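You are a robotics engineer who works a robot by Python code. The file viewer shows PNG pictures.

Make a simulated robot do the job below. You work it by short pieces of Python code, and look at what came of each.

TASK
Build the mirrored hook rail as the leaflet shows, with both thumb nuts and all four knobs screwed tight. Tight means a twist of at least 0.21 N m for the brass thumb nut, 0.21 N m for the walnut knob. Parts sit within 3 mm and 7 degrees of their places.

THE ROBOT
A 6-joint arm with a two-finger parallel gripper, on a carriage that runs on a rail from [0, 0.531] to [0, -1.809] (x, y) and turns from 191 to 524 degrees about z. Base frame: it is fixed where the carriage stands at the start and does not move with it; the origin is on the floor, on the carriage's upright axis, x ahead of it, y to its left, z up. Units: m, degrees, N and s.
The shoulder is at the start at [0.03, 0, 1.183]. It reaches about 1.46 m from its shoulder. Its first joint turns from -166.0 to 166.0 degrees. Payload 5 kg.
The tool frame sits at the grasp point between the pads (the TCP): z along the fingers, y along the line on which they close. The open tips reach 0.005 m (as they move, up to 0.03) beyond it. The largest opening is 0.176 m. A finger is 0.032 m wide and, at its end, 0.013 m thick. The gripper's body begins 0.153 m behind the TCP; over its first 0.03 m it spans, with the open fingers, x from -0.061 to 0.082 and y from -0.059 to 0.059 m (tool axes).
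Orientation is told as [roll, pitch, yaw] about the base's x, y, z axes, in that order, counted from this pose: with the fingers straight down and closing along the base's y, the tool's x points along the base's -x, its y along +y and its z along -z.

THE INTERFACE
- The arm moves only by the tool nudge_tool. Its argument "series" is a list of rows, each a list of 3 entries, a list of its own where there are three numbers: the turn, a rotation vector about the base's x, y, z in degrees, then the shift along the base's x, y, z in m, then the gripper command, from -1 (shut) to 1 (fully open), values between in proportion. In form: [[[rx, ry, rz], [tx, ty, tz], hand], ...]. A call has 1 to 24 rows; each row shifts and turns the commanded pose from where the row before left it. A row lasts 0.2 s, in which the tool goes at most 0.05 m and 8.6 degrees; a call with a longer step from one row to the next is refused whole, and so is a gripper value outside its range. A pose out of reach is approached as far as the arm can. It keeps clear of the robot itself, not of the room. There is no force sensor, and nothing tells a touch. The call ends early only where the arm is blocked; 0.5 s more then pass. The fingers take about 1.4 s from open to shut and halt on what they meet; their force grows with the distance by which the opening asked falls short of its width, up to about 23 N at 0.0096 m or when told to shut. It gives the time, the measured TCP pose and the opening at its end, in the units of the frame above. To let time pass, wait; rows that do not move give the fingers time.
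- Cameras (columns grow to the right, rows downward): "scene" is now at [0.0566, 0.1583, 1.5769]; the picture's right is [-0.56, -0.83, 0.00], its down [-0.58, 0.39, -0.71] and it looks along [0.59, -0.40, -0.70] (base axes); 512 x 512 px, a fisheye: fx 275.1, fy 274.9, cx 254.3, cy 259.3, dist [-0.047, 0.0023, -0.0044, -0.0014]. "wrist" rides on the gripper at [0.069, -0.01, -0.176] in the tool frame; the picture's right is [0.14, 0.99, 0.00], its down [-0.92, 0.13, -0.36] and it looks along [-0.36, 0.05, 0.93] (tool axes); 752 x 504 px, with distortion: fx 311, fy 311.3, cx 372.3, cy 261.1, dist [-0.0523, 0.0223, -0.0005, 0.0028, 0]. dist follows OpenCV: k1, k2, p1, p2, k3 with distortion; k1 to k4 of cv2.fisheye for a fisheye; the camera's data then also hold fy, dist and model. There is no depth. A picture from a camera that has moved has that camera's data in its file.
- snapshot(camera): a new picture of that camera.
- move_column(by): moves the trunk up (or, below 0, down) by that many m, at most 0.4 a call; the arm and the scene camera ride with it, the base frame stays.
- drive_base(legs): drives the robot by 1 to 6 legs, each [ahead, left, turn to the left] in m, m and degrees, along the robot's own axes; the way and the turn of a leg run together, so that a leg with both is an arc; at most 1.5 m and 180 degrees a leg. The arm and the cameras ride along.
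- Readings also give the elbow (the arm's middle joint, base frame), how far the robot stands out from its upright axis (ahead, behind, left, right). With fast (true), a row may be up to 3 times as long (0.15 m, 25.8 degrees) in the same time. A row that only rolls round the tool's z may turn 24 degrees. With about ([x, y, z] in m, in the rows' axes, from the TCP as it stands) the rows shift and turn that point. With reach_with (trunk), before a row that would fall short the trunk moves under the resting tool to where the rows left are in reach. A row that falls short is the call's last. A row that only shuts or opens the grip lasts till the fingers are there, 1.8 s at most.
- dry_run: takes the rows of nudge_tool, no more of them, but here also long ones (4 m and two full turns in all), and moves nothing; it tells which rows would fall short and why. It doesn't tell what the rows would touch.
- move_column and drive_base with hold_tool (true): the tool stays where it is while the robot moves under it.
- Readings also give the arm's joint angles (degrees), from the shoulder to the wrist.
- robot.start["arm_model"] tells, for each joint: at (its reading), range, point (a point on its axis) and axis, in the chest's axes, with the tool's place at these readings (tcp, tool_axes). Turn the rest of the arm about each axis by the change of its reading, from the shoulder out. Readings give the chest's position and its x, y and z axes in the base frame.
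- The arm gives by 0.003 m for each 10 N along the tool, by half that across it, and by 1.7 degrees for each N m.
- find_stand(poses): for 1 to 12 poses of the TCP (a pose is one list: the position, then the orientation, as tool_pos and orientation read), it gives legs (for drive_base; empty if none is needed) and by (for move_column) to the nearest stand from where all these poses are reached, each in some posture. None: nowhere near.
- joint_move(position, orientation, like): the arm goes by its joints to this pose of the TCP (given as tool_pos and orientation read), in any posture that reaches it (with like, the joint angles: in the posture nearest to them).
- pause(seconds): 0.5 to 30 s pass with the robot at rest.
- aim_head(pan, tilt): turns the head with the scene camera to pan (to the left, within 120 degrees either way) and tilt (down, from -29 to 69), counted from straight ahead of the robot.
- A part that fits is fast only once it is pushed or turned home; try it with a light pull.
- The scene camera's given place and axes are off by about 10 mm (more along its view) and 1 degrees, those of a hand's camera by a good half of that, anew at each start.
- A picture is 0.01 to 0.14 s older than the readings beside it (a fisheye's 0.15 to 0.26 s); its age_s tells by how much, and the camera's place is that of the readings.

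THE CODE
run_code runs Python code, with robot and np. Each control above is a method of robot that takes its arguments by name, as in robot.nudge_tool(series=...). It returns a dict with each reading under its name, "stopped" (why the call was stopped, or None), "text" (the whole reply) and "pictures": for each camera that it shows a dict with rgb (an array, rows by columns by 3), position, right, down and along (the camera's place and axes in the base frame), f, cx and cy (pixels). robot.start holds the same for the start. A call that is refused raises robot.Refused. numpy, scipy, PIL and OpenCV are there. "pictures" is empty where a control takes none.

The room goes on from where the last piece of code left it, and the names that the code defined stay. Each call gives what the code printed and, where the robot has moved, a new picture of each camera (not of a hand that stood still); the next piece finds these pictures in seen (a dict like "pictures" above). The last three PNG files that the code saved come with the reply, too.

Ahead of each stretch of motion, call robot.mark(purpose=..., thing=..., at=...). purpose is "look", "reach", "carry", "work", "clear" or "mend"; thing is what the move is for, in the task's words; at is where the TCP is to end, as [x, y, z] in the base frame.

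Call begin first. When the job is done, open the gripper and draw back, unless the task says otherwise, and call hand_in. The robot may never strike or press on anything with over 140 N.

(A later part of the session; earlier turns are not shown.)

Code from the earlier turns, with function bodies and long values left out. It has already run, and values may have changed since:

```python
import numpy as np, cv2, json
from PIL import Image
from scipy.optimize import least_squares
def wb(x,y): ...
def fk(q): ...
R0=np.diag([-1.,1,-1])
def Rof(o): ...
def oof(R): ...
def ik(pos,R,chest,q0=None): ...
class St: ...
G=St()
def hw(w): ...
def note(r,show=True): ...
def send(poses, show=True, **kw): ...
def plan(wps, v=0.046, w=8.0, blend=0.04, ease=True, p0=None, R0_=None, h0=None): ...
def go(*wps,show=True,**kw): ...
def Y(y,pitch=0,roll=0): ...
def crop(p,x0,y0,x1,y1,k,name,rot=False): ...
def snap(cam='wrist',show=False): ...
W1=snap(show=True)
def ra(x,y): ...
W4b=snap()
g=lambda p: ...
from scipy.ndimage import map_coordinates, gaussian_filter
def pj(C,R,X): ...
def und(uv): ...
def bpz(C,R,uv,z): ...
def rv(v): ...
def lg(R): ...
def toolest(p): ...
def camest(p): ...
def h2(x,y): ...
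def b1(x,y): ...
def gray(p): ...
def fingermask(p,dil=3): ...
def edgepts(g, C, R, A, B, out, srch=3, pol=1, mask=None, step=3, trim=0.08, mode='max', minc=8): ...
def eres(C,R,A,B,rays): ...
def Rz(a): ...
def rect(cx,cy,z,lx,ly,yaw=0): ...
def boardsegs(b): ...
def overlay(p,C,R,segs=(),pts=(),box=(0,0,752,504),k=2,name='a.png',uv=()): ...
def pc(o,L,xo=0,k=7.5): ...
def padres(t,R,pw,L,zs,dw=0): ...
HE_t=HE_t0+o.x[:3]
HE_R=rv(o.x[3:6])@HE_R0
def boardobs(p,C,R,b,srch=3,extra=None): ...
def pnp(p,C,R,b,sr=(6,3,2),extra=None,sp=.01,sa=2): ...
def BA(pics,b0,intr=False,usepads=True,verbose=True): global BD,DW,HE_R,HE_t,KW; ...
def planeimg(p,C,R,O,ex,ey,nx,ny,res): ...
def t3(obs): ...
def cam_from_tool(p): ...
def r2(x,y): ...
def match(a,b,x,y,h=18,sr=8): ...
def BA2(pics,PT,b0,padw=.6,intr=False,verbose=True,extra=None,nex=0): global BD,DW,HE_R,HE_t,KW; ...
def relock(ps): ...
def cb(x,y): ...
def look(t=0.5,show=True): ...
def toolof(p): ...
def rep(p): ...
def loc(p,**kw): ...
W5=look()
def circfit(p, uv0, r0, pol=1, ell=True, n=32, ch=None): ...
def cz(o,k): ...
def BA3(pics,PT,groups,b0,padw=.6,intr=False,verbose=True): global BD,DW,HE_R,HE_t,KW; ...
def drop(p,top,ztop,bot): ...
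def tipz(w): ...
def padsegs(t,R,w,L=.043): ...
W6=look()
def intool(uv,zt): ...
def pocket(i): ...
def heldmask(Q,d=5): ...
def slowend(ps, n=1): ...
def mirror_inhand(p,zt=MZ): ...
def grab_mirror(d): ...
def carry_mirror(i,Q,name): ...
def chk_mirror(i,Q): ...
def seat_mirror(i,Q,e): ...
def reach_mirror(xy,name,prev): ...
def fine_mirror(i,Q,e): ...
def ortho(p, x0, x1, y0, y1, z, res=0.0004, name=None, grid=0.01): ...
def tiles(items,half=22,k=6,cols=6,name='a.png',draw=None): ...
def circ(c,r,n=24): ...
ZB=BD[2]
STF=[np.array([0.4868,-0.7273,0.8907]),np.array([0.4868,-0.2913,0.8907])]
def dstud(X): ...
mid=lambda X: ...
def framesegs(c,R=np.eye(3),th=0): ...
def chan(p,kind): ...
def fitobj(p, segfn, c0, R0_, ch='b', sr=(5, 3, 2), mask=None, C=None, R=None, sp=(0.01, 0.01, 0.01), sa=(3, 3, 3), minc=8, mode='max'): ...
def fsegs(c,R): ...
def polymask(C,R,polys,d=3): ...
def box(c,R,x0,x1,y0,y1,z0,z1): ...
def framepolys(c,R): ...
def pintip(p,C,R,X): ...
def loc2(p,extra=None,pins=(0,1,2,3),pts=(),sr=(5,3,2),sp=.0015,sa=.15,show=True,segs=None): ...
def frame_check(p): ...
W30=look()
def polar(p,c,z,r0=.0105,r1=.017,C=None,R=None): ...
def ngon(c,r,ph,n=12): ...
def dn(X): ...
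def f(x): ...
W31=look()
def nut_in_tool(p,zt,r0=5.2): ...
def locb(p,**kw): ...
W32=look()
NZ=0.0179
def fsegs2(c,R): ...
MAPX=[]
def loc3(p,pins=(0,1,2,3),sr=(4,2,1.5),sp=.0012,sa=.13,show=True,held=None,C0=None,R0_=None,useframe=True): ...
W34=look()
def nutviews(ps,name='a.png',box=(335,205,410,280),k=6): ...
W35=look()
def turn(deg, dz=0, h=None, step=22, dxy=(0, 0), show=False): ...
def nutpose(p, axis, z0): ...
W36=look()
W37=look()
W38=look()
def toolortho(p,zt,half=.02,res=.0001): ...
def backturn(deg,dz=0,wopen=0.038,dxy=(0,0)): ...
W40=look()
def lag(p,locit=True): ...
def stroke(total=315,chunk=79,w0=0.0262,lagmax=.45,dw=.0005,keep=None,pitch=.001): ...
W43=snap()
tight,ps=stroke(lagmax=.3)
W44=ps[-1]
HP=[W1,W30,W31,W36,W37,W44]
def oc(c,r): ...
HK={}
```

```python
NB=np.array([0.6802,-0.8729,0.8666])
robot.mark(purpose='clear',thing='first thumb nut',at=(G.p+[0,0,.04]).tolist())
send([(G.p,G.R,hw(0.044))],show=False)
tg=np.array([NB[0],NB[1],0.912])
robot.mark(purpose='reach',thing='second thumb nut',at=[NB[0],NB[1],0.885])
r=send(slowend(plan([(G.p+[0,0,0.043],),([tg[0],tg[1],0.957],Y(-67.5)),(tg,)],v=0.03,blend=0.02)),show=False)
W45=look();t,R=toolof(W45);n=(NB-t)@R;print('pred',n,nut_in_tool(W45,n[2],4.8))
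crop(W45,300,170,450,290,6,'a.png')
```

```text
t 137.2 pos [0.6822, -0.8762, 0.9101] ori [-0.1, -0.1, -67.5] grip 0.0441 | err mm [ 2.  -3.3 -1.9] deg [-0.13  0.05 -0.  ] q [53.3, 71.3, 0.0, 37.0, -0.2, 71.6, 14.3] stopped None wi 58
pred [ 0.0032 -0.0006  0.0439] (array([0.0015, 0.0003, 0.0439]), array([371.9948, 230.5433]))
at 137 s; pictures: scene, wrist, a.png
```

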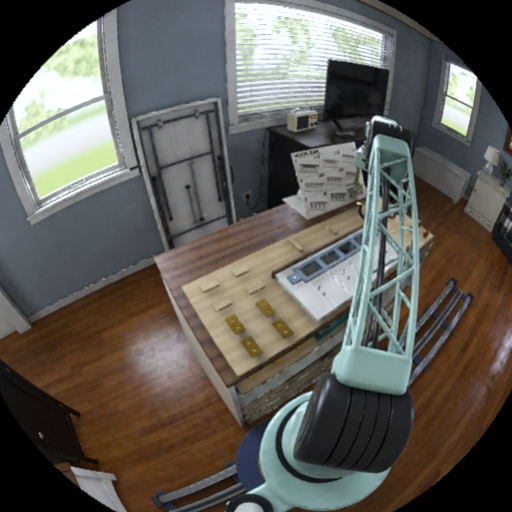

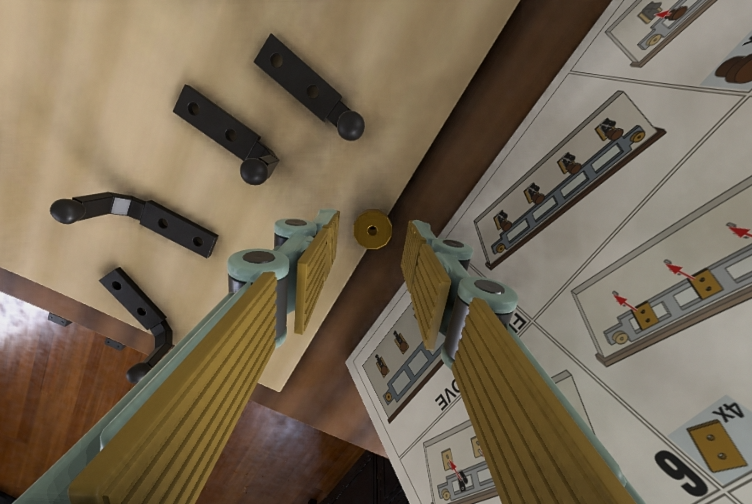

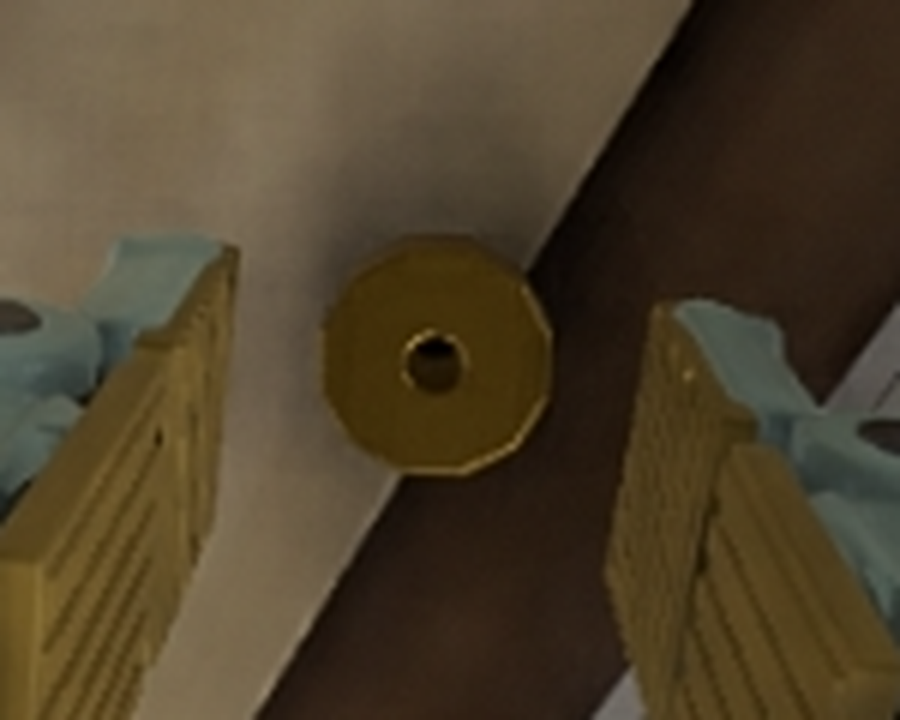

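```python
n,u=nut_in_tool(W45,0.044,4.8);d=R@np.array([n[0],n[1],0]);tg=G.p+d+[0,0,-0.0257]
r=send(slowend(plan([(tg+[0,0,.01],),(tg,)],v=0.014,blend=0.005)),show=False)
W46=look();t,R=toolof(W46);n,u=nut_in_tool(W46,0.0183);print(t,n,u)
Image.fromarray(np.hstack([toolortho(p,NZ) for p in (W31,W46)])).save('a.png')
```

```text
t 138.8 pos [0.6809, -0.8739, 0.8856] ori [-0.1, -0.1, -67.5] grip 0.0441 | err mm [ 1.  -2.5 -0.7] deg [-0.13  0.05 -0.  ] q [53.2, 72.2, 0.0, 38.1, -0.2, 69.7, 14.3] stopped None wi 59
[ 0.6801 -0.8736  0.8853] [ 0.     -0.0001  0.0183] [370.7968 243.6217]
at 139 s; pictures: scene, wrist, a.png
```

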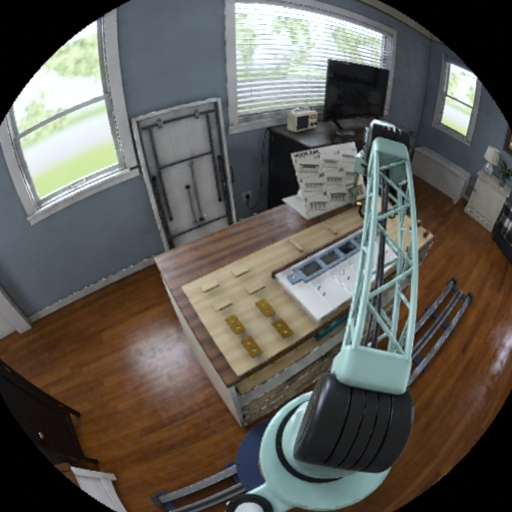

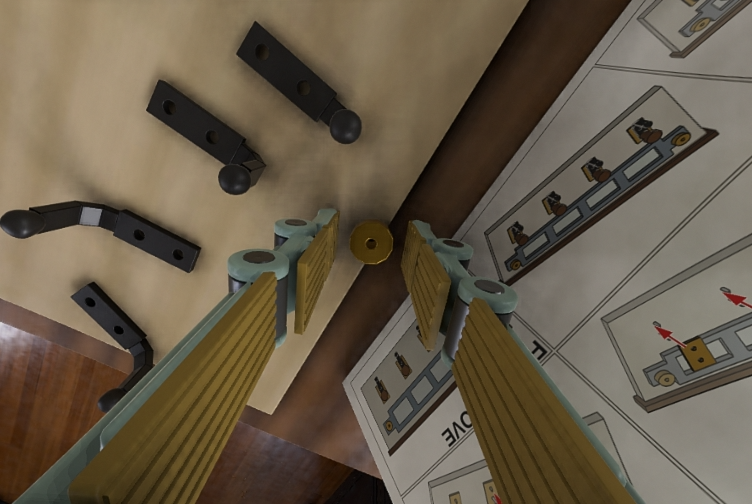

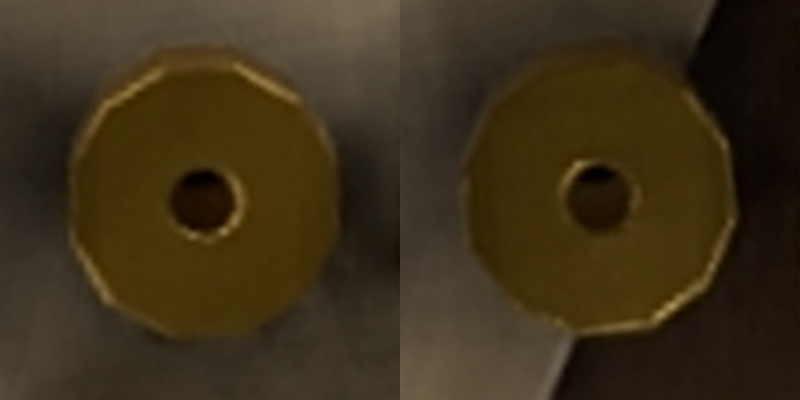

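```python
send([(G.p,G.R,hw(0.012))],show=False)
W47=snap();NZ=0.0183;nt,u=nut_in_tool(W47,NZ);print(G.last['grip_width'],nt,u);NT=np.array([nt[0],nt[1],NZ+.0152])
tg=np.array([STF[1][0],STF[1][1],0.8910+0.003+NZ+0.0152])
robot.mark(purpose='carry',thing='second thumb nut',at=[STF[1][0],STF[1][1],0.918])
ps=plan([(G.p+[0,0,0.07],Y(-55)),([.583,-.58,0.958],Y(25)),([tg[0],tg[1],0.955],Y(105))],v=0.045,w=8.4,blend=0.025);print(len(ps))
send(ps,show=False)
send(slowend(plan([(tg,Y(130))],v=.01,w=8)),show=False)
G.yaw=130
W48=look();t,R=loc3(W48);e=t+R@NT-STF[1];print('nut-stud',e*1000)
Image.fromarray(np.hstack([toolortho(p,NZ) for p in (W47,W48)])).save('a.png')
```

```text
0.0275 [ 0.     -0.0001  0.0183] [370.7678 243.6353]
22
t 146.9 pos [0.4867, -0.2923, 0.9261] ori [-0.1, 0.0, 129.8] grip 0.0275 | err mm [-0.1 -1.  -1.4] deg [ 0.06 -0.08 -0.2 ] q [32.7, 32.6, 0.0, 133.7, 0.0, 13.7, -162.6] stopped None wi 61
loc [ 0.4  0.2 -0.3] [0.01 0.14 0.15] n 14 2 med 0.13 tool [ 0.4867 -0.2929  0.9262] ori [  0.07  -0.08 130.  ] vs cmd [-0.1 -1.6 -1.3] [0.02 0.1  0.  ]
nut-stud [-0.0152 -1.4993  1.7104]
at 147 s; pictures: scene, wrist, a.png
```

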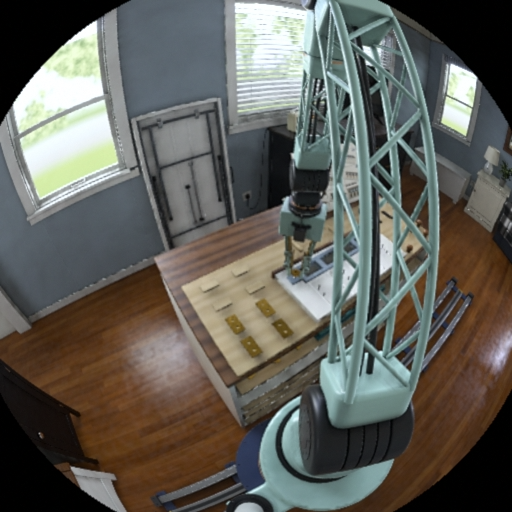

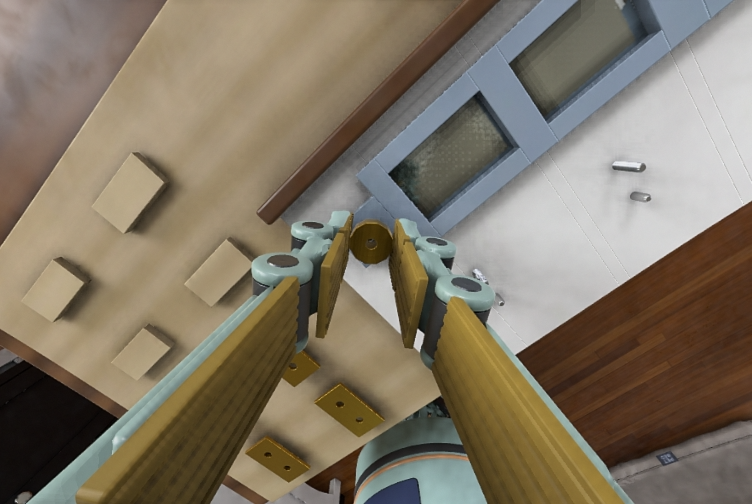

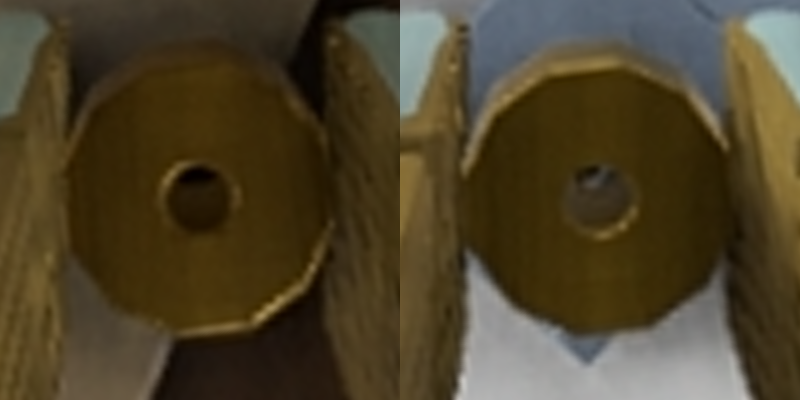

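```python
p0=G.p.copy();d=np.array([-e[0],-e[1],0])
send([(p0+d+[0,0,-.0003],G.R,G.h),(p0+d+[0,0,-.002],G.R,G.h),(p0+d+[0,0,-.0045],G.R,G.h),(p0+d+[0,0,-.007],G.R,G.h),(p0+d+[0,0,-.0088],G.R,G.h)],show=False)
W49=look();t,R=loc3(W49);print('nut-stud',(t+R@NT-STF[1])*1000,nutpose(W49,STF[1],.90))
Image.fromarray(np.hstack([toolortho(p,NZ) for p in (W48,W49)])).save('a.png')
```

```text
t 148.6 pos [0.4863, -0.2909, 0.9182] ori [-0.1, 0.0, 129.8] grip 0.0275 | err mm [-0.5 -1.1 -0.5] deg [ 0.06 -0.08 -0.2 ] q [32.6, 33.4, 0.0, 134.0, 0.1, 12.6, -162.5] stopped None wi 62
loc [ 0.5  0.  -0.1] [0.06 0.17 0.09] n 14 2 med 0.11 tool [ 0.4867 -0.2913  0.9176] ori [  0.06  -0.14 129.98] vs cmd [-0.1 -1.5 -1.1] [ 0.07  0.14 -0.02]
nut-stud [-0.053   0.1286 -6.936 ] (array([370.7328, 243.5495]), np.float64(0.8993615149545968), array([0.1464, 0.0039]))
at 149 s; pictures: scene, wrist, a.png
```

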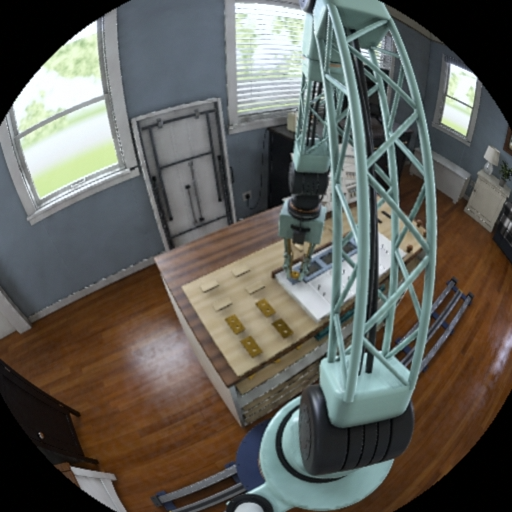

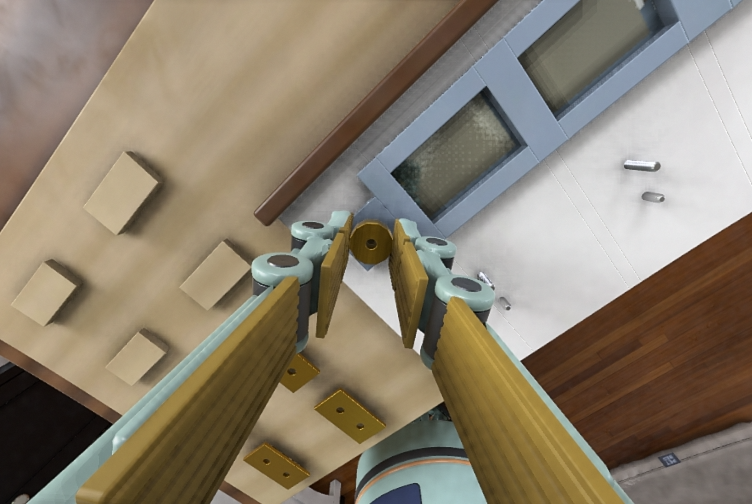

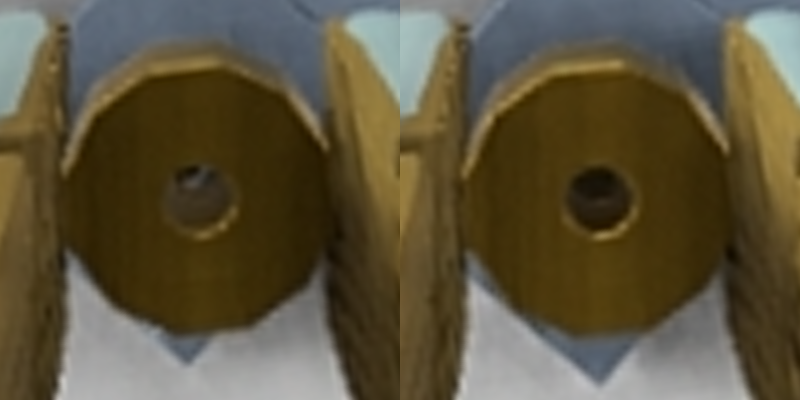

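```python
def firststroke(deg,press=.001,pitch=.001,step=22):
    n=int(np.ceil(deg/step));wt=np.ones(n+1);wt[0]=wt[-1]=.5;cs=np.cumsum(wt)/wt.sum();p0=G.p.copy();Rs=G.R.copy()
    r=send([(p0-[0,0,press*min(1,c*deg/40)+pitch*c*deg/360],Rz(-deg*c)@Rs,G.h) for c in cs],show=False);G.yaw-=deg
robot.mark(purpose='work',thing='second thumb nut',at=[STF[1][0],STF[1][1],0.913])
firststroke(330)
W50=look();t,R=loc3(W50);print(nutpose(W50,STF[1],.899))
Image.fromarray(np.hstack([toolortho(p,NZ) for p in (W49,W50)])).save('a.png')
```

```text
t 153.3 pos [0.4879, -0.2924, 0.9168] ori [0.0, -0.2, 159.9] grip 0.0272 | err mm [ 1.1 -2.6  0. ] deg [ 0.07  0.19 -0.1 ] q [32.5, 33.6, 0.0, 133.8, -0.2, 12.8, 167.9] stopped None wi 63
loc [ 0.5  0.5 -0.9] [0.04 0.23 0.08] n 15 1 med 0.09 tool [ 0.487  -0.2913  0.9161] ori [  0.06  -0.41 159.93] vs cmd [ 0.2 -1.5 -0.6] [ 0.08  0.4  -0.07]
(array([370.8936, 243.76  ]), np.float64(0.8977175337160813), array([0.1091, 0.003 ]))
at 153 s; pictures: scene, wrist, a.png
```

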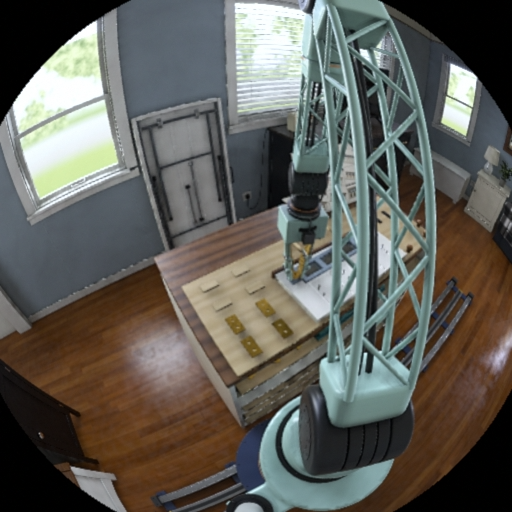

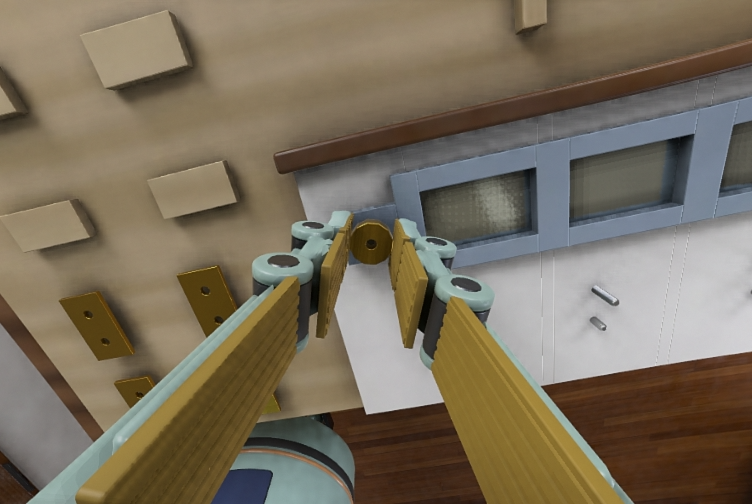

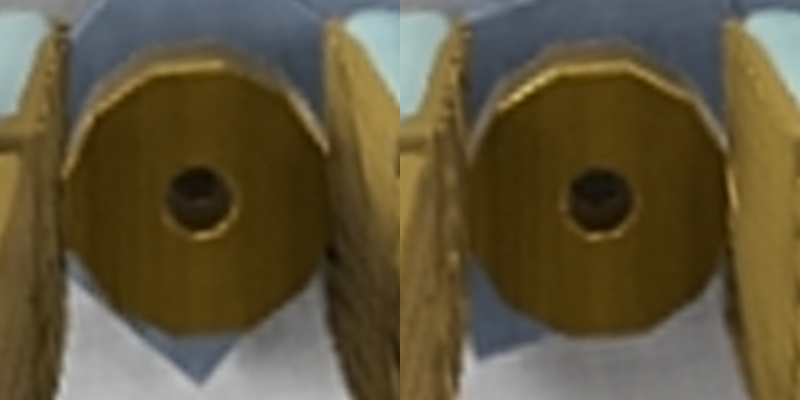

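```python
def regrip(deg,dz=0,dxy=(0,0),wopen=.038,wclose=.012):
    backturn(deg,dz,wopen=wopen,dxy=dxy);send([(G.p,G.R,hw(wclose))],show=False);p=snap();print('regrip',p['grip'],'q7',G.last['joint angles'][6]);return p
W51=regrip(337.5,0.0007)
turn(337.5,-0.001)
W52=look();t,R=loc3(W52);print(nutpose(W52,STF[1],.897))
Image.fromarray(np.hstack([toolortho(p,NZ) for p in (W50,W51,W52)])).save('a.png')
```

```text
regrip 0.0276 q7 -170.1
t 164.0 pos [0.4863, -0.2914, 0.915] ori [0.0, -0.1, 159.6] grip 0.0259 | err mm [-0.5 -1.6 -1.5] deg [ 0.03  0.09 -0.4 ] q [32.5, 33.8, 0.0, 133.9, 0.0, 12.4, 167.8] stopped None wi 65
loc [ 1.3  0.1 -0.5] [0.04 0.24 0.02] n 15 1 med 0.09 tool [ 0.4866 -0.2912  0.9139] ori [  0.02  -0.34 159.72] vs cmd [-0.3 -1.4 -2.6] [ 0.1   0.33 -0.28]
(array([370.9457, 243.8207]), np.float64(0.8969542545297953), array([0.1092, 0.0031]))
at 164 s; pictures: scene, wrist, a.png
```

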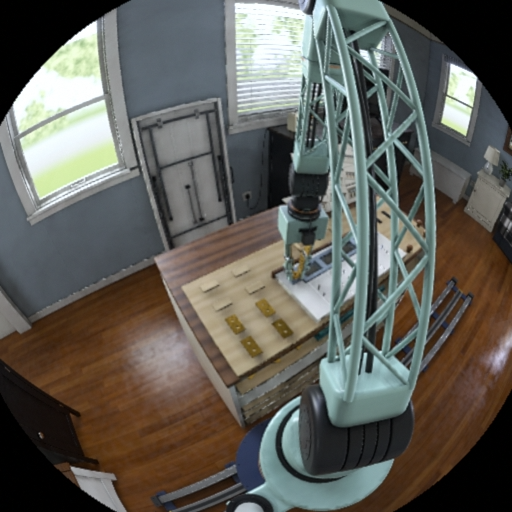

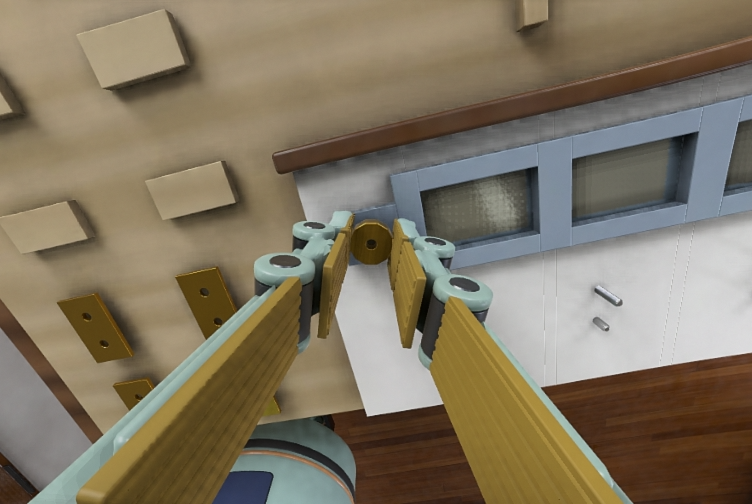

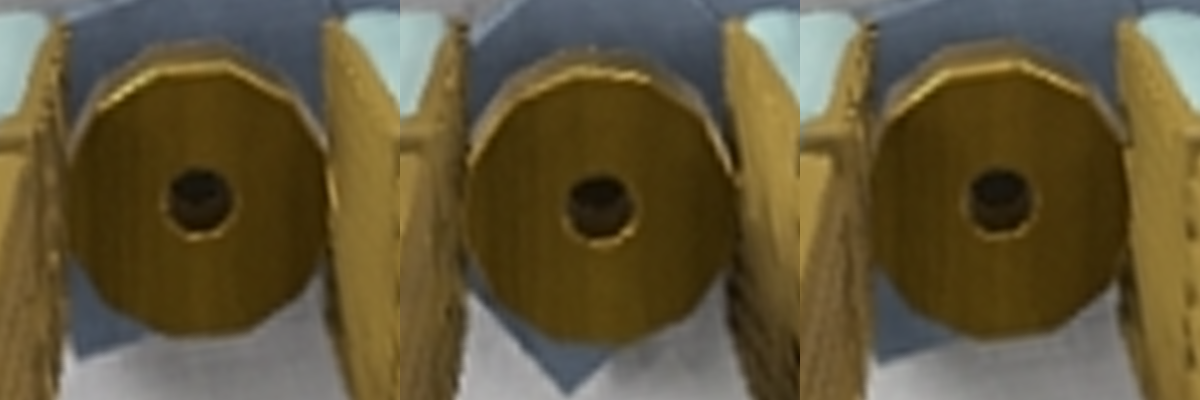

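```python
L=[]
for k in range(2):
    L.append(regrip(330,0.0005 if k==0 else 0.0002))
    turn(330,-0.0009)
    p=look();t,R=loc3(p);print(nutpose(p,STF[1],.896));L.append(p)
Image.fromarray(np.hstack([toolortho(p,NZ) for p in L])).save('a.png')
```

```text
regrip 0.0279 q7 -163.2
t 174.6 pos [0.4864, -0.2916, 0.9113] ori [0.0, 0.1, 160.1] grip 0.0258 | err mm [-0.4 -1.8 -4.8] deg [-0.03 -0.09  0.1 ] q [32.6, 34.0, 0.0, 134.0, 0.8, 11.9, 166.7] stopped None wi 67
loc [ 0.8 -0.3 -0.4] [ 0.1   0.23 -0.01] n 15 1 med 0.08 tool [ 0.4872 -0.2915  0.9115] ori [ -0.09  -0.14 160.05] vs cmd [ 0.3 -1.7 -4.6] [0.13 0.1  0.05]
(array([370.6408, 245.634 ]), np.float64(0.8959353243476081), array([0.2034, 0.0071]))
regrip 0.0276 q7 -161.5
t 185.2 pos [0.4868, -0.2909, 0.9126] ori [-0.2, 0.4, 159.8] grip 0.0276 | err mm [-0.  -1.1 -2.8] deg [ 0.05 -0.44 -0.2 ] q [32.7, 34.1, 0.0, 134.2, 1.2, 11.5, 166.3] stopped None wi 69
loc [ 0.8 -0.4 -1.4] [0.05 0.21 0.1 ] n 15 1 med 0.09 tool [ 0.4868 -0.2914  0.9107] ori [ -0.15   0.11 159.84] vs cmd [ 0.  -1.6 -4.7] [ 0.1  -0.15 -0.16]
(array([370.641 , 245.2243]), np.float64(0.8952239699477138), array([0.2551, 0.0093]))
at 185 s; pictures: scene, wrist, a.png
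```

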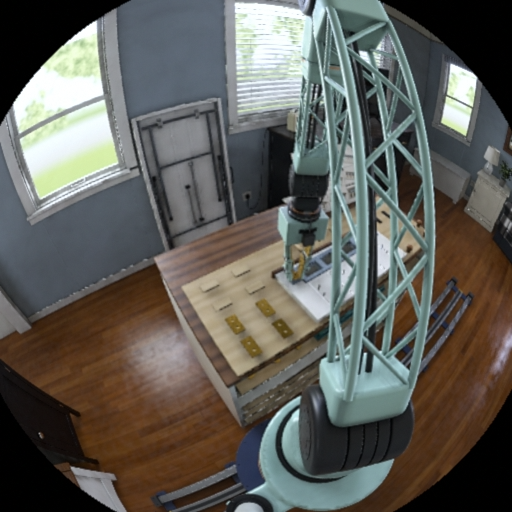

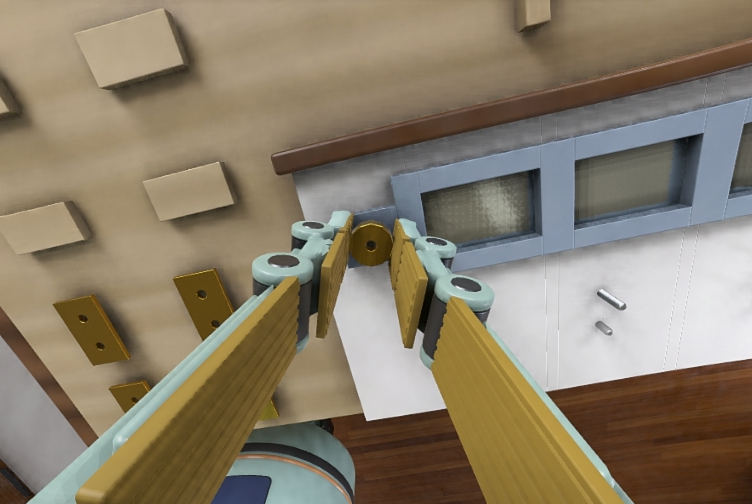

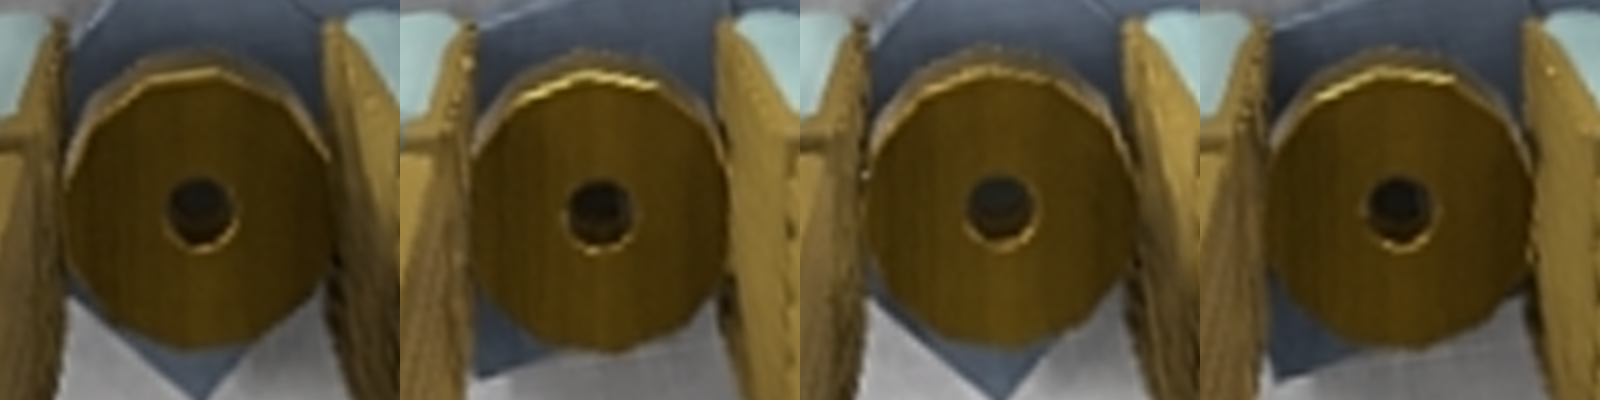

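```python
def send(poses,show=True,**kw):
    r=None
    for i in range(0,len(poses),24):
        rows=[];p,R=G.p.copy(),G.R
        for (p2,R2,h) in poses[i:i+24]:
            dp=np.round(p2-p,4);dr=np.round(np.degrees(lg(R2@R.T)),2)
            rows.append([dr.tolist(),dp.tolist(),round(float(h),3)]);p=p+dp;R=rv(np.radians(dr))@R
        r=robot.nudge_tool(series=rows,**kw)
        G.p,G.R,G.h=np.array(p),R,h
        note(r,show)
        if r['stopped']:
            print(r['text']);G.p=np.array(r['tool_pos']);G.R=Rof(r['orientation']);break
    return r
def nutphase(p,zt):
    n,u=nut_in_tool(p,zt);res=.0001
    im=toolortho(p,zt).astype(np.float32);cx=(n[1]+.02)/res;cy=(.02-n[0])/res
    yy,xx=np.mgrid[:400,:400];rr=np.hypot(xx-cx,yy-cy)*res;an=np.degrees(np.arctan2(yy-cy,xx-cx))
    m=(rr>.0124)&(rr<.0143)&(np.abs(np.abs(an)-90)<62);z=0
    for c in range(3):
        g=gaussian_filter(im[...,c],4);gy,gx=np.gradient(g);th=np.arctan2(gy,gx);al=np.abs(np.cos(th-np.radians(an)))>.93
        z+=(np.hypot(gx,gy)*np.exp(12j*th))[m&al].sum()
    return np.degrees(np.angle(z))/12,n[:2]*1000
for p in (W32,W34,W35,W38,W40,W43,*ps[:0],W44,W47,W49,W50,W51,W52,*L): print(p['t'],p['grip'],nutphase(p,.017))
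```

```text
78.7 0.0273 (np.float32(-2.9619675), array([ 0.3404, -0.1639]))
82.8 0.0273 (np.float32(-0.121938564), array([ 0.3189, -0.1649]))
83.8 0.0262 (np.float32(8.33327), array([-1.1717, -0.218 ]))
90.6 0.0262 (np.float32(6.6529026), array([-0.7509, -0.2221]))
101.4 0.0262 (np.float32(-8.496326), array([-0.4222, -0.2368]))
128.3 0.026 (np.float32(6.8220863), array([-1.293 , -0.1742]))
132.7 0.0278 (np.float32(9.23554), array([ 1.6505, -0.1197]))
139.5 0.0275 (np.float32(-6.450941), array([ 0.4583, -0.1732]))
148.6 0.0275 (np.float32(-4.71511), array([ 0.5072, -0.207 ]))
153.3 0.0272 (np.float32(-2.9696646), array([ 0.4056, -0.0795]))
159.1 0.0276 (np.float32(5.647712), array([-0.323 , -0.1029]))
164.0 0.0259 (np.float32(-7.134462), array([ 0.3538, -0.059 ]))
169.8 0.0279 (np.float32(-6.98086), array([-0.6763, -0.1041]))
174.6 0.0258 (np.float32(7.652815), array([-0.8817, -0.1026]))
180.3 0.0276 (np.float32(9.599746), array([-0.3809, -0.0723]))
185.2 0.0276 (np.float32(6.021969), array([-0.5508, -0.121 ]))
at 185 s; pictures: none, as the robot has not moved
```

```python
G.p=G.p+[0,-.0015,-.0047]
p=regrip(300,0.0027);L=[p];print(nutphase(p,.0183));_=loc3(p)
for k in range(4):
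    turn(40,-0.0001);p=snap();L.append(p);l=lag(p);print(k,p['grip'],'lag',round(l,2),nutphase(p,.0183),toolof(p)[0],nutpose(p,STF[1],.895)[1])
    if abs(p['grip']-L[0]['grip'])>.0008 and p['grip']>.027: break
Image.fromarray(np.hstack([toolortho(p,NZ,half=.016) for p in L])).save('a.png')
```

```text
regrip 0.0258 q7 -132.7
(np.float32(7.3509045), array([ 0.1144, -0.049 ]))
loc [-0.3  0.3 -0.7] [0.06 0.01 0.07] n 11 2 med 0.12 tool [ 0.4867 -0.2911  0.9141] ori [-0.04 -0.06 99.86] vs cmd [-0.1  0.2  0.7] [ 0.07 -0.03 -0.14]
0 0.0258 lag -0.0 (np.float32(6.220197), array([ 0.0776, -0.0707])) [ 0.4867 -0.291   0.914 ] 0.8961212615422218
1 0.0258 lag -0.15 (np.float32(5.914472), array([ 0.0172, -0.3485])) [ 0.4867 -0.291   0.9138] 0.8955017139651652
2 0.0258 lag -0.09 (np.float32(2.7371457), array([ 0.0332, -0.128 ])) [ 0.4867 -0.2911  0.9135] 0.8948308597537697
3 0.0258 lag 0.31 (np.float32(5.6535416), array([ 0.0835, -0.1021])) [ 0.487  -0.2916  0.9136] 0.8962165546522635
at 195 s; pictures: scene, wrist, a.png
```

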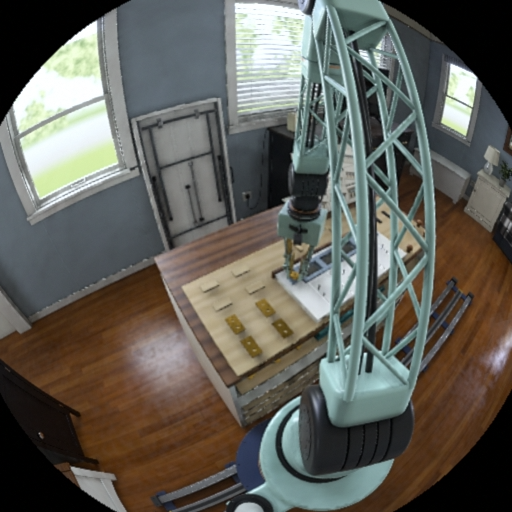

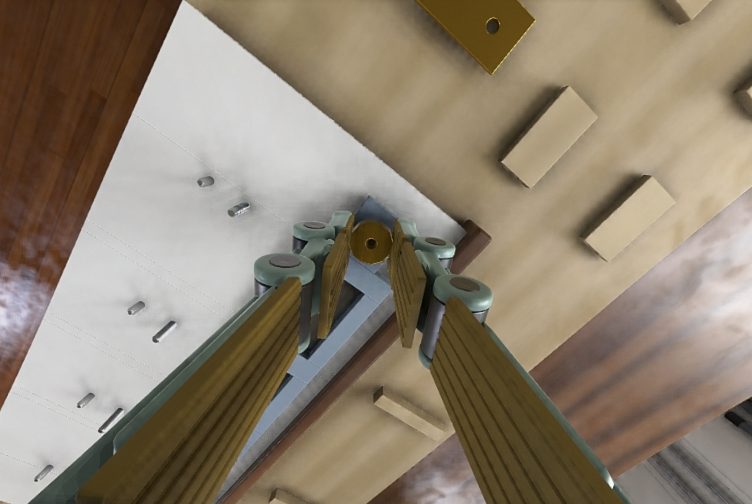

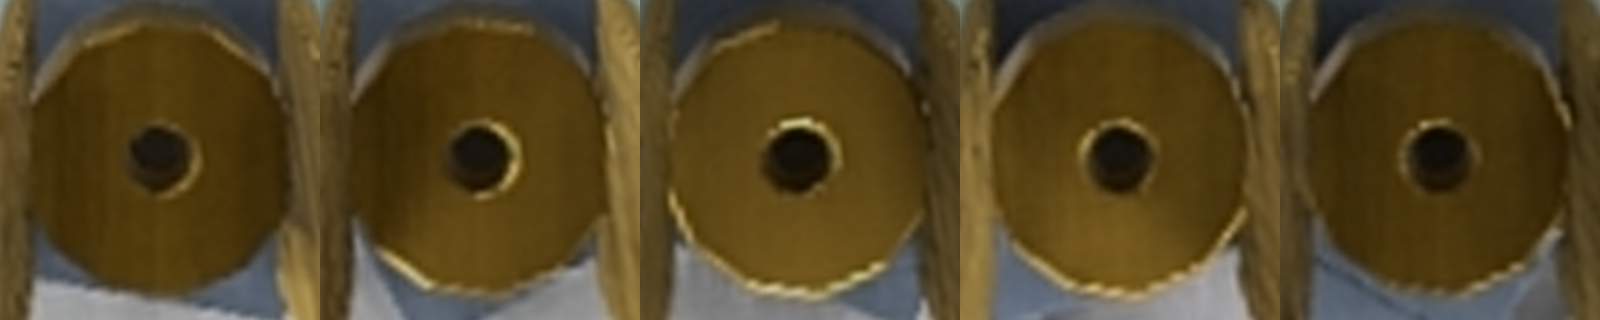

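```python
L=[L[-1]]
for k in range(4):
    turn(12,0);p=snap();L.append(p);l=lag(p);print(k,p['grip'],'lag',round(l,2),nutphase(p,.0183),toolof(p)[0],G.last['orientation'])
    if p['grip']>.0268: break
Image.fromarray(np.hstack([toolortho(p,NZ,half=.016) for p in L])).save('a.png')
```

```text
0 0.0261 lag 0.39 (np.float32(1.6481014), array([ 0.474 , -0.2835])) [ 0.4877 -0.2925  0.9127] [-0.3, 0.2, -71.7]
1 0.0279 lag 0.31 (np.float32(-7.496053), array([ 0.4588, -0.2434])) [ 0.487  -0.2917  0.9131] [-0.2, 0.1, -83.7]
at 196 s; pictures: scene, wrist, a.png
```

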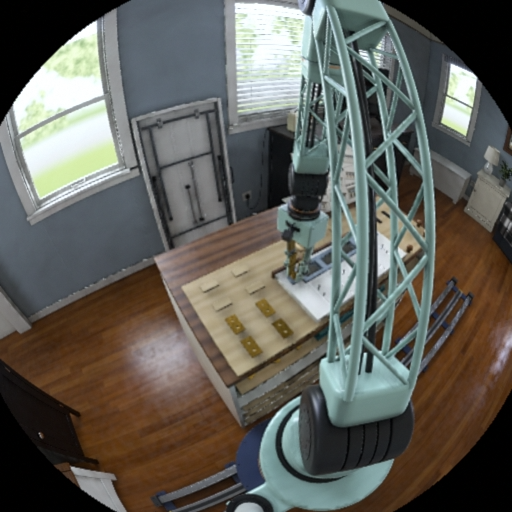

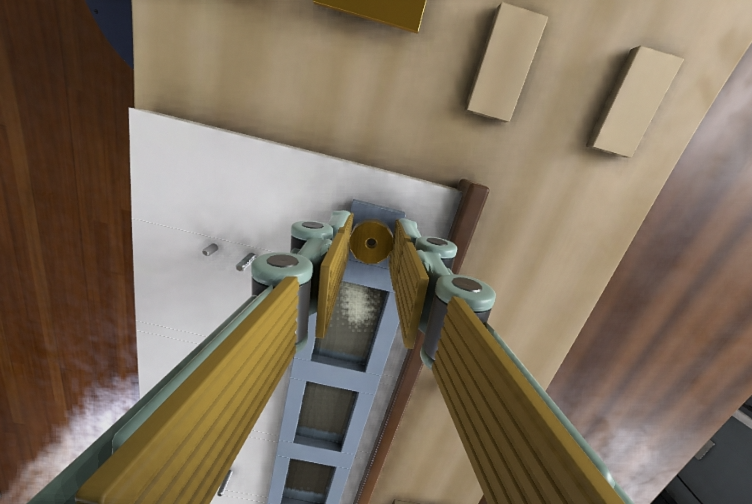

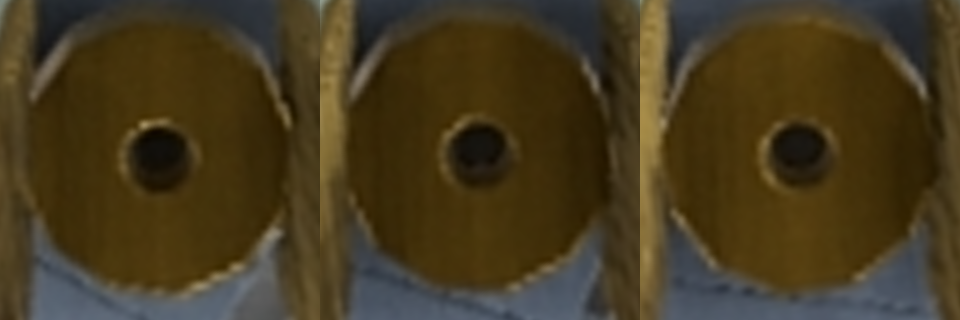

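```python
def elb(P,by,dz=0,yaw=0):
    a=np.degrees(np.arctan2(-(P[1]-by),P[0]-.03));q,e=ik(np.array(P),Y(yaw),np.array([0,by,1.1837+dz]),[a,45,0,100,0,35,-a-yaw]);return f'{q[3]:.0f}' if e<1e-4 else 'X'
KN=bpz(W1['C'],W1['R'],[b1(577,48),b1(258,188),b1(87,162),b1(152,8)],0.888);print(KN)
for by in (0.26,0.28,0.3):
    print(by,[elb(P,by) for P in ([.361,-.038,.889],[.361,-.038,.95],[.361,-.149,.889],[.393,-.689,.9],[.393,-.689,.95])])
for by in (-0.04,-0.06,-0.08,-0.1):
  for dz in (0,-.1):
    print(by,dz,[elb(P,by,dz) for P in ([.393,-.329,.905],[.407,-.329,.93],[.537,-1.027,.88],[.537,-1.027,.96],[.557,-.95,.88],[KN[2][0],KN[2][1],.9],[KN[3][0],KN[3][1],.96])])
```

```text
[[ 0.3324 -0.8145  0.888 ]
 [ 0.4012 -0.9544  0.888 ]
 [ 0.4002 -1.0328  0.888 ]
 [ 0.3405 -0.992   0.888 ]]
0.26 ['146', '145', '136', '60', '59']
0.28 ['144', '143', '134', '56', '55']
0.3 ['143', '142', '132', '50', '49']
-0.04 0 ['144', '142', '28', '24', '51', '48', '63']
-0.04 -0.1 ['141', '139', '22', 'X', '49', '45', '59']
-0.06 0 ['145', '143', '37', '35', '56', '54', '67']
-0.06 -0.1 ['142', '140', '34', '26', '54', '51', '63']
-0.08 0 ['146', '145', '44', '42', '60', '59', '71']
-0.08 -0.1 ['144', '141', '41', '36', '58', '56', '68']
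-0.1 0 ['148', '146', '50', '48', '64', '63', '75']
-0.1 -0.1 ['145', '143', '47', '43', '62', '61', '71']
at 196 s; pictures: none, as the robot has not moved
```

```python
for a in STF: MAPX.append(list(circ([a[0],a[1],ZB+.008],.015,8))+list(circ([a[0],a[1],ZB+.024],.015,8)))
robot.mark(purpose='clear',thing='second thumb nut',at=[0.451,-0.318,0.955])
send([(G.p,G.R,hw(0.042))],show=False)
send(plan([(G.p+[0,0,0.04],Y(-60),hw(.05)),([0.451,-0.318,0.955],Y(0),hw(0.054))],v=0.02,blend=0.02),show=False)
robot.mark(purpose='reach',thing='first brass plate',at=[0.451,-0.038,0.89])
b0=np.array(G.last['robot x, y, heading'])
r=robot.drive_base(legs=[[0,0.28,0]]);print(r['text'])
G.p=G.p+[0,r['robot x, y, heading'][1]-b0[1],0];note(r)
W53=look();t,R=loc3(W53,sr=(7,4,2,1.5),sp=.003,sa=.2)
overlay(W53,W53['C'],W53['R'],segs=rect(.4513,-.0383,.8633,.064,.036)+rect(.4513,-.1489,.8633,.064,.036),uv=np.vstack([o[3] for o in W53['O']]))
```

```text
time_s: 202.1
tool_pos: [0.4517, -0.038, 0.9556]
orientation: [-0.1, -0.1, -0.2]
grip_width: 0.0541
joint angles: [37.1, 29.2, 0.0, 135.0, 0.0, 15.7, -37.0]
elbow: [0.3127, 0.0677, 1.7285]
trunk travel left (down, up): [-0.15, 0.2]
robot x, y, heading: [0.0015, 0.2812, -0.1]
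stands out: [0.52, 0.247, 0.48, 2.32]
chest position: [0.0013, 0.2812, 1.1832]
chest axes: [[1.0, 0.0001, 0.0], [-0.0001, 1.0, 0.0], [0.0, 0.0, 1.0]]
head pan, tilt: [-34.0, 44.7]
t 202.1 pos [0.4517, -0.038, 0.9556] ori [-0.1, -0.1, -0.2] grip 0.0541 | err mm [0.7 0.  0.6] deg [-0.1 -0.1 -0.2] q [37.1, 29.2, 0.0, 135.0, 0.0, 15.7, -37.0] stopped None wi 77
t 202.6 pos [0.4511, -0.0371, 0.9545] ori [0.0, -0.1, -0.2] grip 0.0541 | err mm [ 0.1  0.9 -0.5] deg [-0.  -0.1 -0.2] q [37.1, 29.2, 0.0, 135.0, 0.2, 15.7, -37.1] stopped None wi 77
loc [ 1.2 -2.3 -1.4] [ 0.19 -0.11  0.07] n 7 0 med 0.08 tool [ 0.4521 -0.0384  0.9532] ori [ 0.16 -0.2  -0.14] vs cmd [ 1.1 -0.4 -1.8] [ 0.16 -0.2  -0.14]
at 203 s; pictures: scene, wrist, a.png
```

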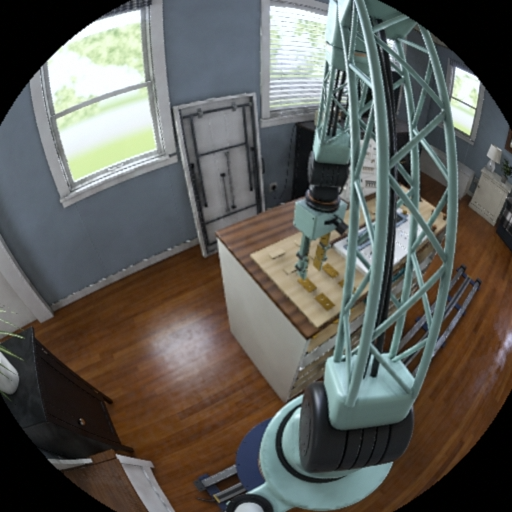

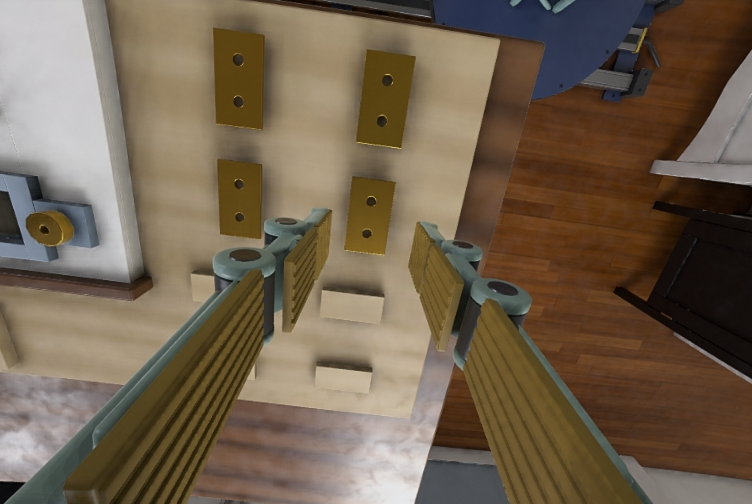

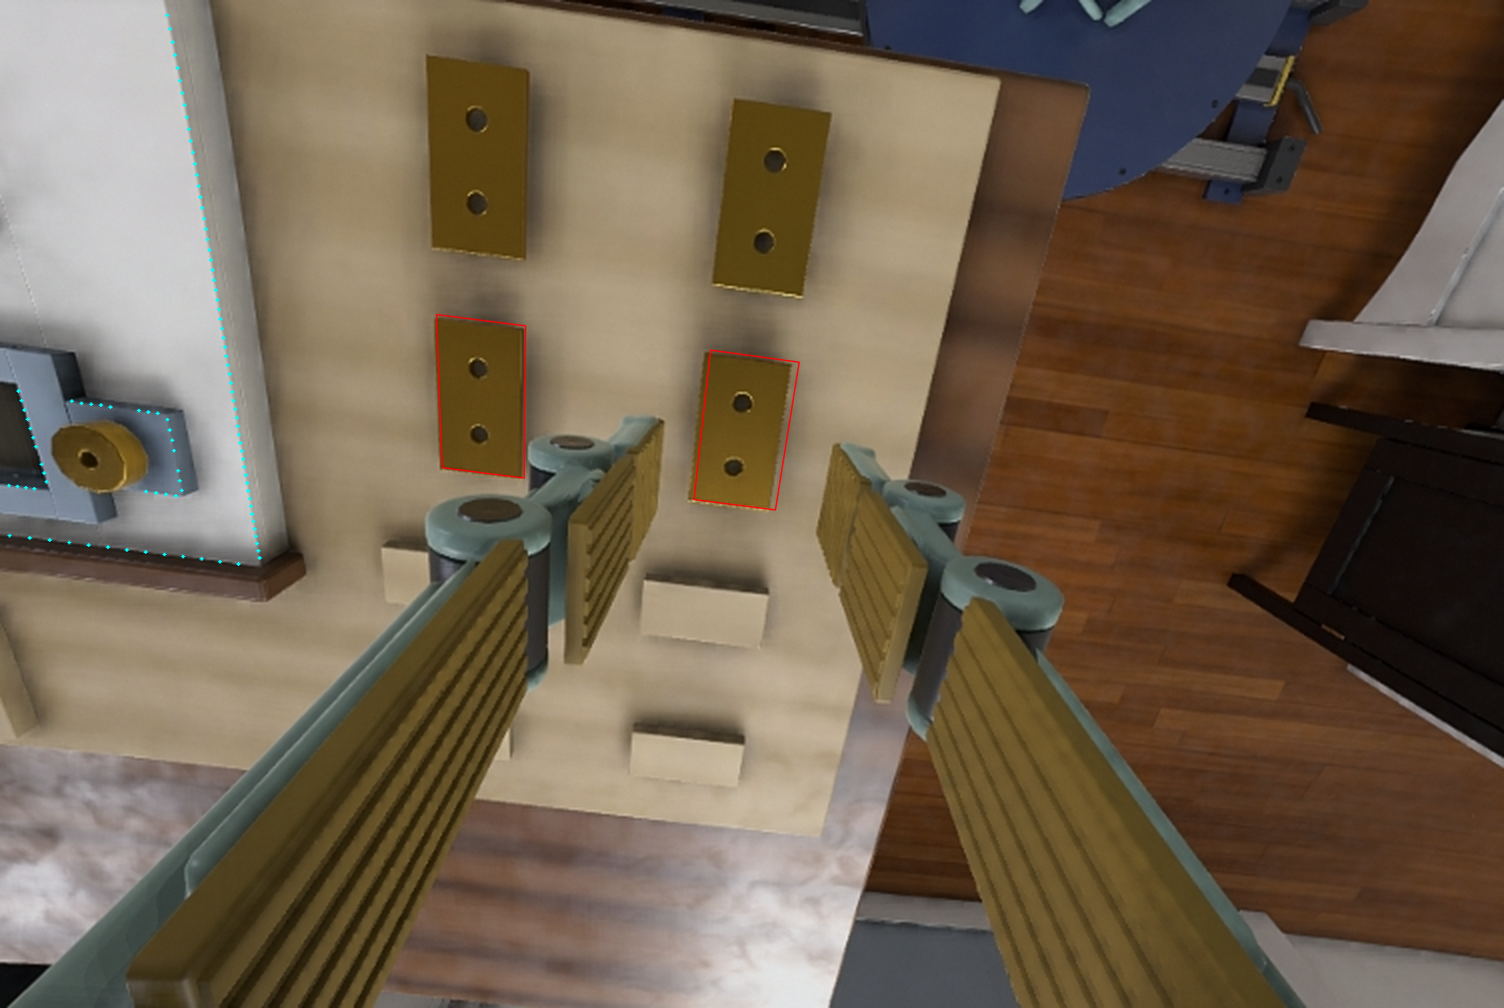

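```python
PLS=[.064,.036,.003]
def silsegs(lx,ly,th,Cw,pol=1):
    def fn(c,R):
        S=[]
        for A,B,o in rect(0,0,0,lx,ly):
            vis=((Cw-(c+R@A))@(R@o))>0;dz=np.array([0,0,-th if vis else 0])
            S.append((c+R@(A+dz),c+R@(B+dz),R@o,pol))
        return S
    return fn
# size from the well placed early views
ob=[]
for p,cs in ((W5,[(.4513,-.1489),(.4513,-.0383)]),(W6,[(.4513,-.1489),(.4513,-.0383)]),(W4b,[(.4513,-.1489),(.4513,-.0383),(.3613,-.1489)])):
    for k,c in enumerate(cs):
        S=silsegs(*PLS,p['C'])(np.array([*c,.8635]),np.eye(3))
        ob.append((p,k,[und(edgepts(chan(p,'b'),p['C'],p['R'],A,B,o,3,1)) for A,B,o,_ in S]))
def f(x):
    r=[]
    for p,k,rs in ob:
        S=silsegs(x[0],x[1],.003,p['C'])(np.array([x[3+2*k],x[4+2*k],x[2]]),np.eye(3))
        r+=[eres(p['C'],p['R'],s_[0],s_[1],ry) for s_,ry in zip(S,rs)]
    return np.concatenate(r)
o=least_squares(f,[.064,.036,.8635,.4513,-.1489,.4513,-.0383,.3613,-.1489],x_scale=1e-3,loss='cauchy',f_scale=.3);print(o.x,np.median(np.abs(o.fun)))
PLS=[o.x[0],o.x[1],.003];ZP=o.x[2]
t,R=toolof(W53);PC=[]
for c in ((.4513,-.0383),(.4513,-.1489),(.3613,-.1489),(.3613,-.0383)):
    c0=(np.array([*c,ZP])-t)@R
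    cc,Rr,O,e=fitobj(W53,silsegs(*PLS,HE_t),c0,R.T,sr=(6,3,2),sa=(.1,.1,3));PC.append(cc);print(cc,t+R@cc,np.degrees(lg(R@Rr)),e)
```

```text
[ 0.0636  0.0357  0.8627  0.4511 -0.1487  0.4512 -0.038   0.361  -0.1486] 0.19484808211175092
[-0.0002 -0.0027  0.0923] [ 0.4526 -0.0408  0.8608] [-0.0005  0.0238  0.256 ] 0.07363724082754891
[-0.0005 -0.1127  0.0913] [ 0.4527 -0.1508  0.8615] [-0.0048 -0.0056 -0.1226] 0.08493431629989913
[ 0.0897 -0.1133  0.0924] [ 0.3624 -0.1513  0.8601] [-1.4696 -0.0206  0.0626] 0.07128628521459898
[ 0.0902 -0.0029  0.0925] [ 0.3622 -0.0408  0.8604] [ 0.009  -0.0142 -0.2038] 0.05828923181698689
at 203 s; pictures: none, as the robot has not moved
```

```python
PZ=0.0264
G.p=G.p+[0,0,-0.001]
# world places of the plates in commanded coordinates
PW=[G.p+R0@cc for cc in PC];print(PW)
def plate_fit(p,c0=None,sr=(5,3,2),sa=(.15,.15,3),sp=(.01,.01,.01)):
    cc,Rr,O,e=fitobj(p,silsegs(*PLS,HE_t),np.array([0,0,PZ]) if c0 is None else c0,R0,sr=sr,sa=sa,sp=sp,mask=None)
    print('plate in tool',cc*1000,np.round(np.degrees(lg(Rr@R0.T)),2),round(e,2));return cc,Rr,O
tg=PW[0]+[0,0,PZ+.0005]
send(slowend(plan([(tg+[0,0,.015],Y(0)),(tg,)],v=0.022,blend=0.005)),show=False)
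W54=look();cc,Rr,O=plate_fit(W54)
overlay(W54,HE_t,HE_R,uv=np.vstack([o[2] for o in O]),box=(300,170,450,300),k=6)
```

```text
[array([ 0.4512, -0.0407,  0.8616]), array([ 0.4515, -0.1507,  0.8626]), array([ 0.3613, -0.1513,  0.8616]), array([ 0.3609, -0.0409,  0.8615])]
t 204.7 pos [0.4516, -0.0394, 0.8892] ori [0.0, -0.1, -0.2] grip 0.0541 | err mm [0.4 1.3 0.6] deg [-0.  -0.1 -0.2] q [37.3, 36.0, 0.0, 135.9, 0.3, 8.0, -37.5] stopped None wi 78
plate in tool [-0.1577 -0.5065 22.783 ] [-2.25  4.7  -1.17] 0.21
at 205 s; pictures: scene, wrist, a.png
```

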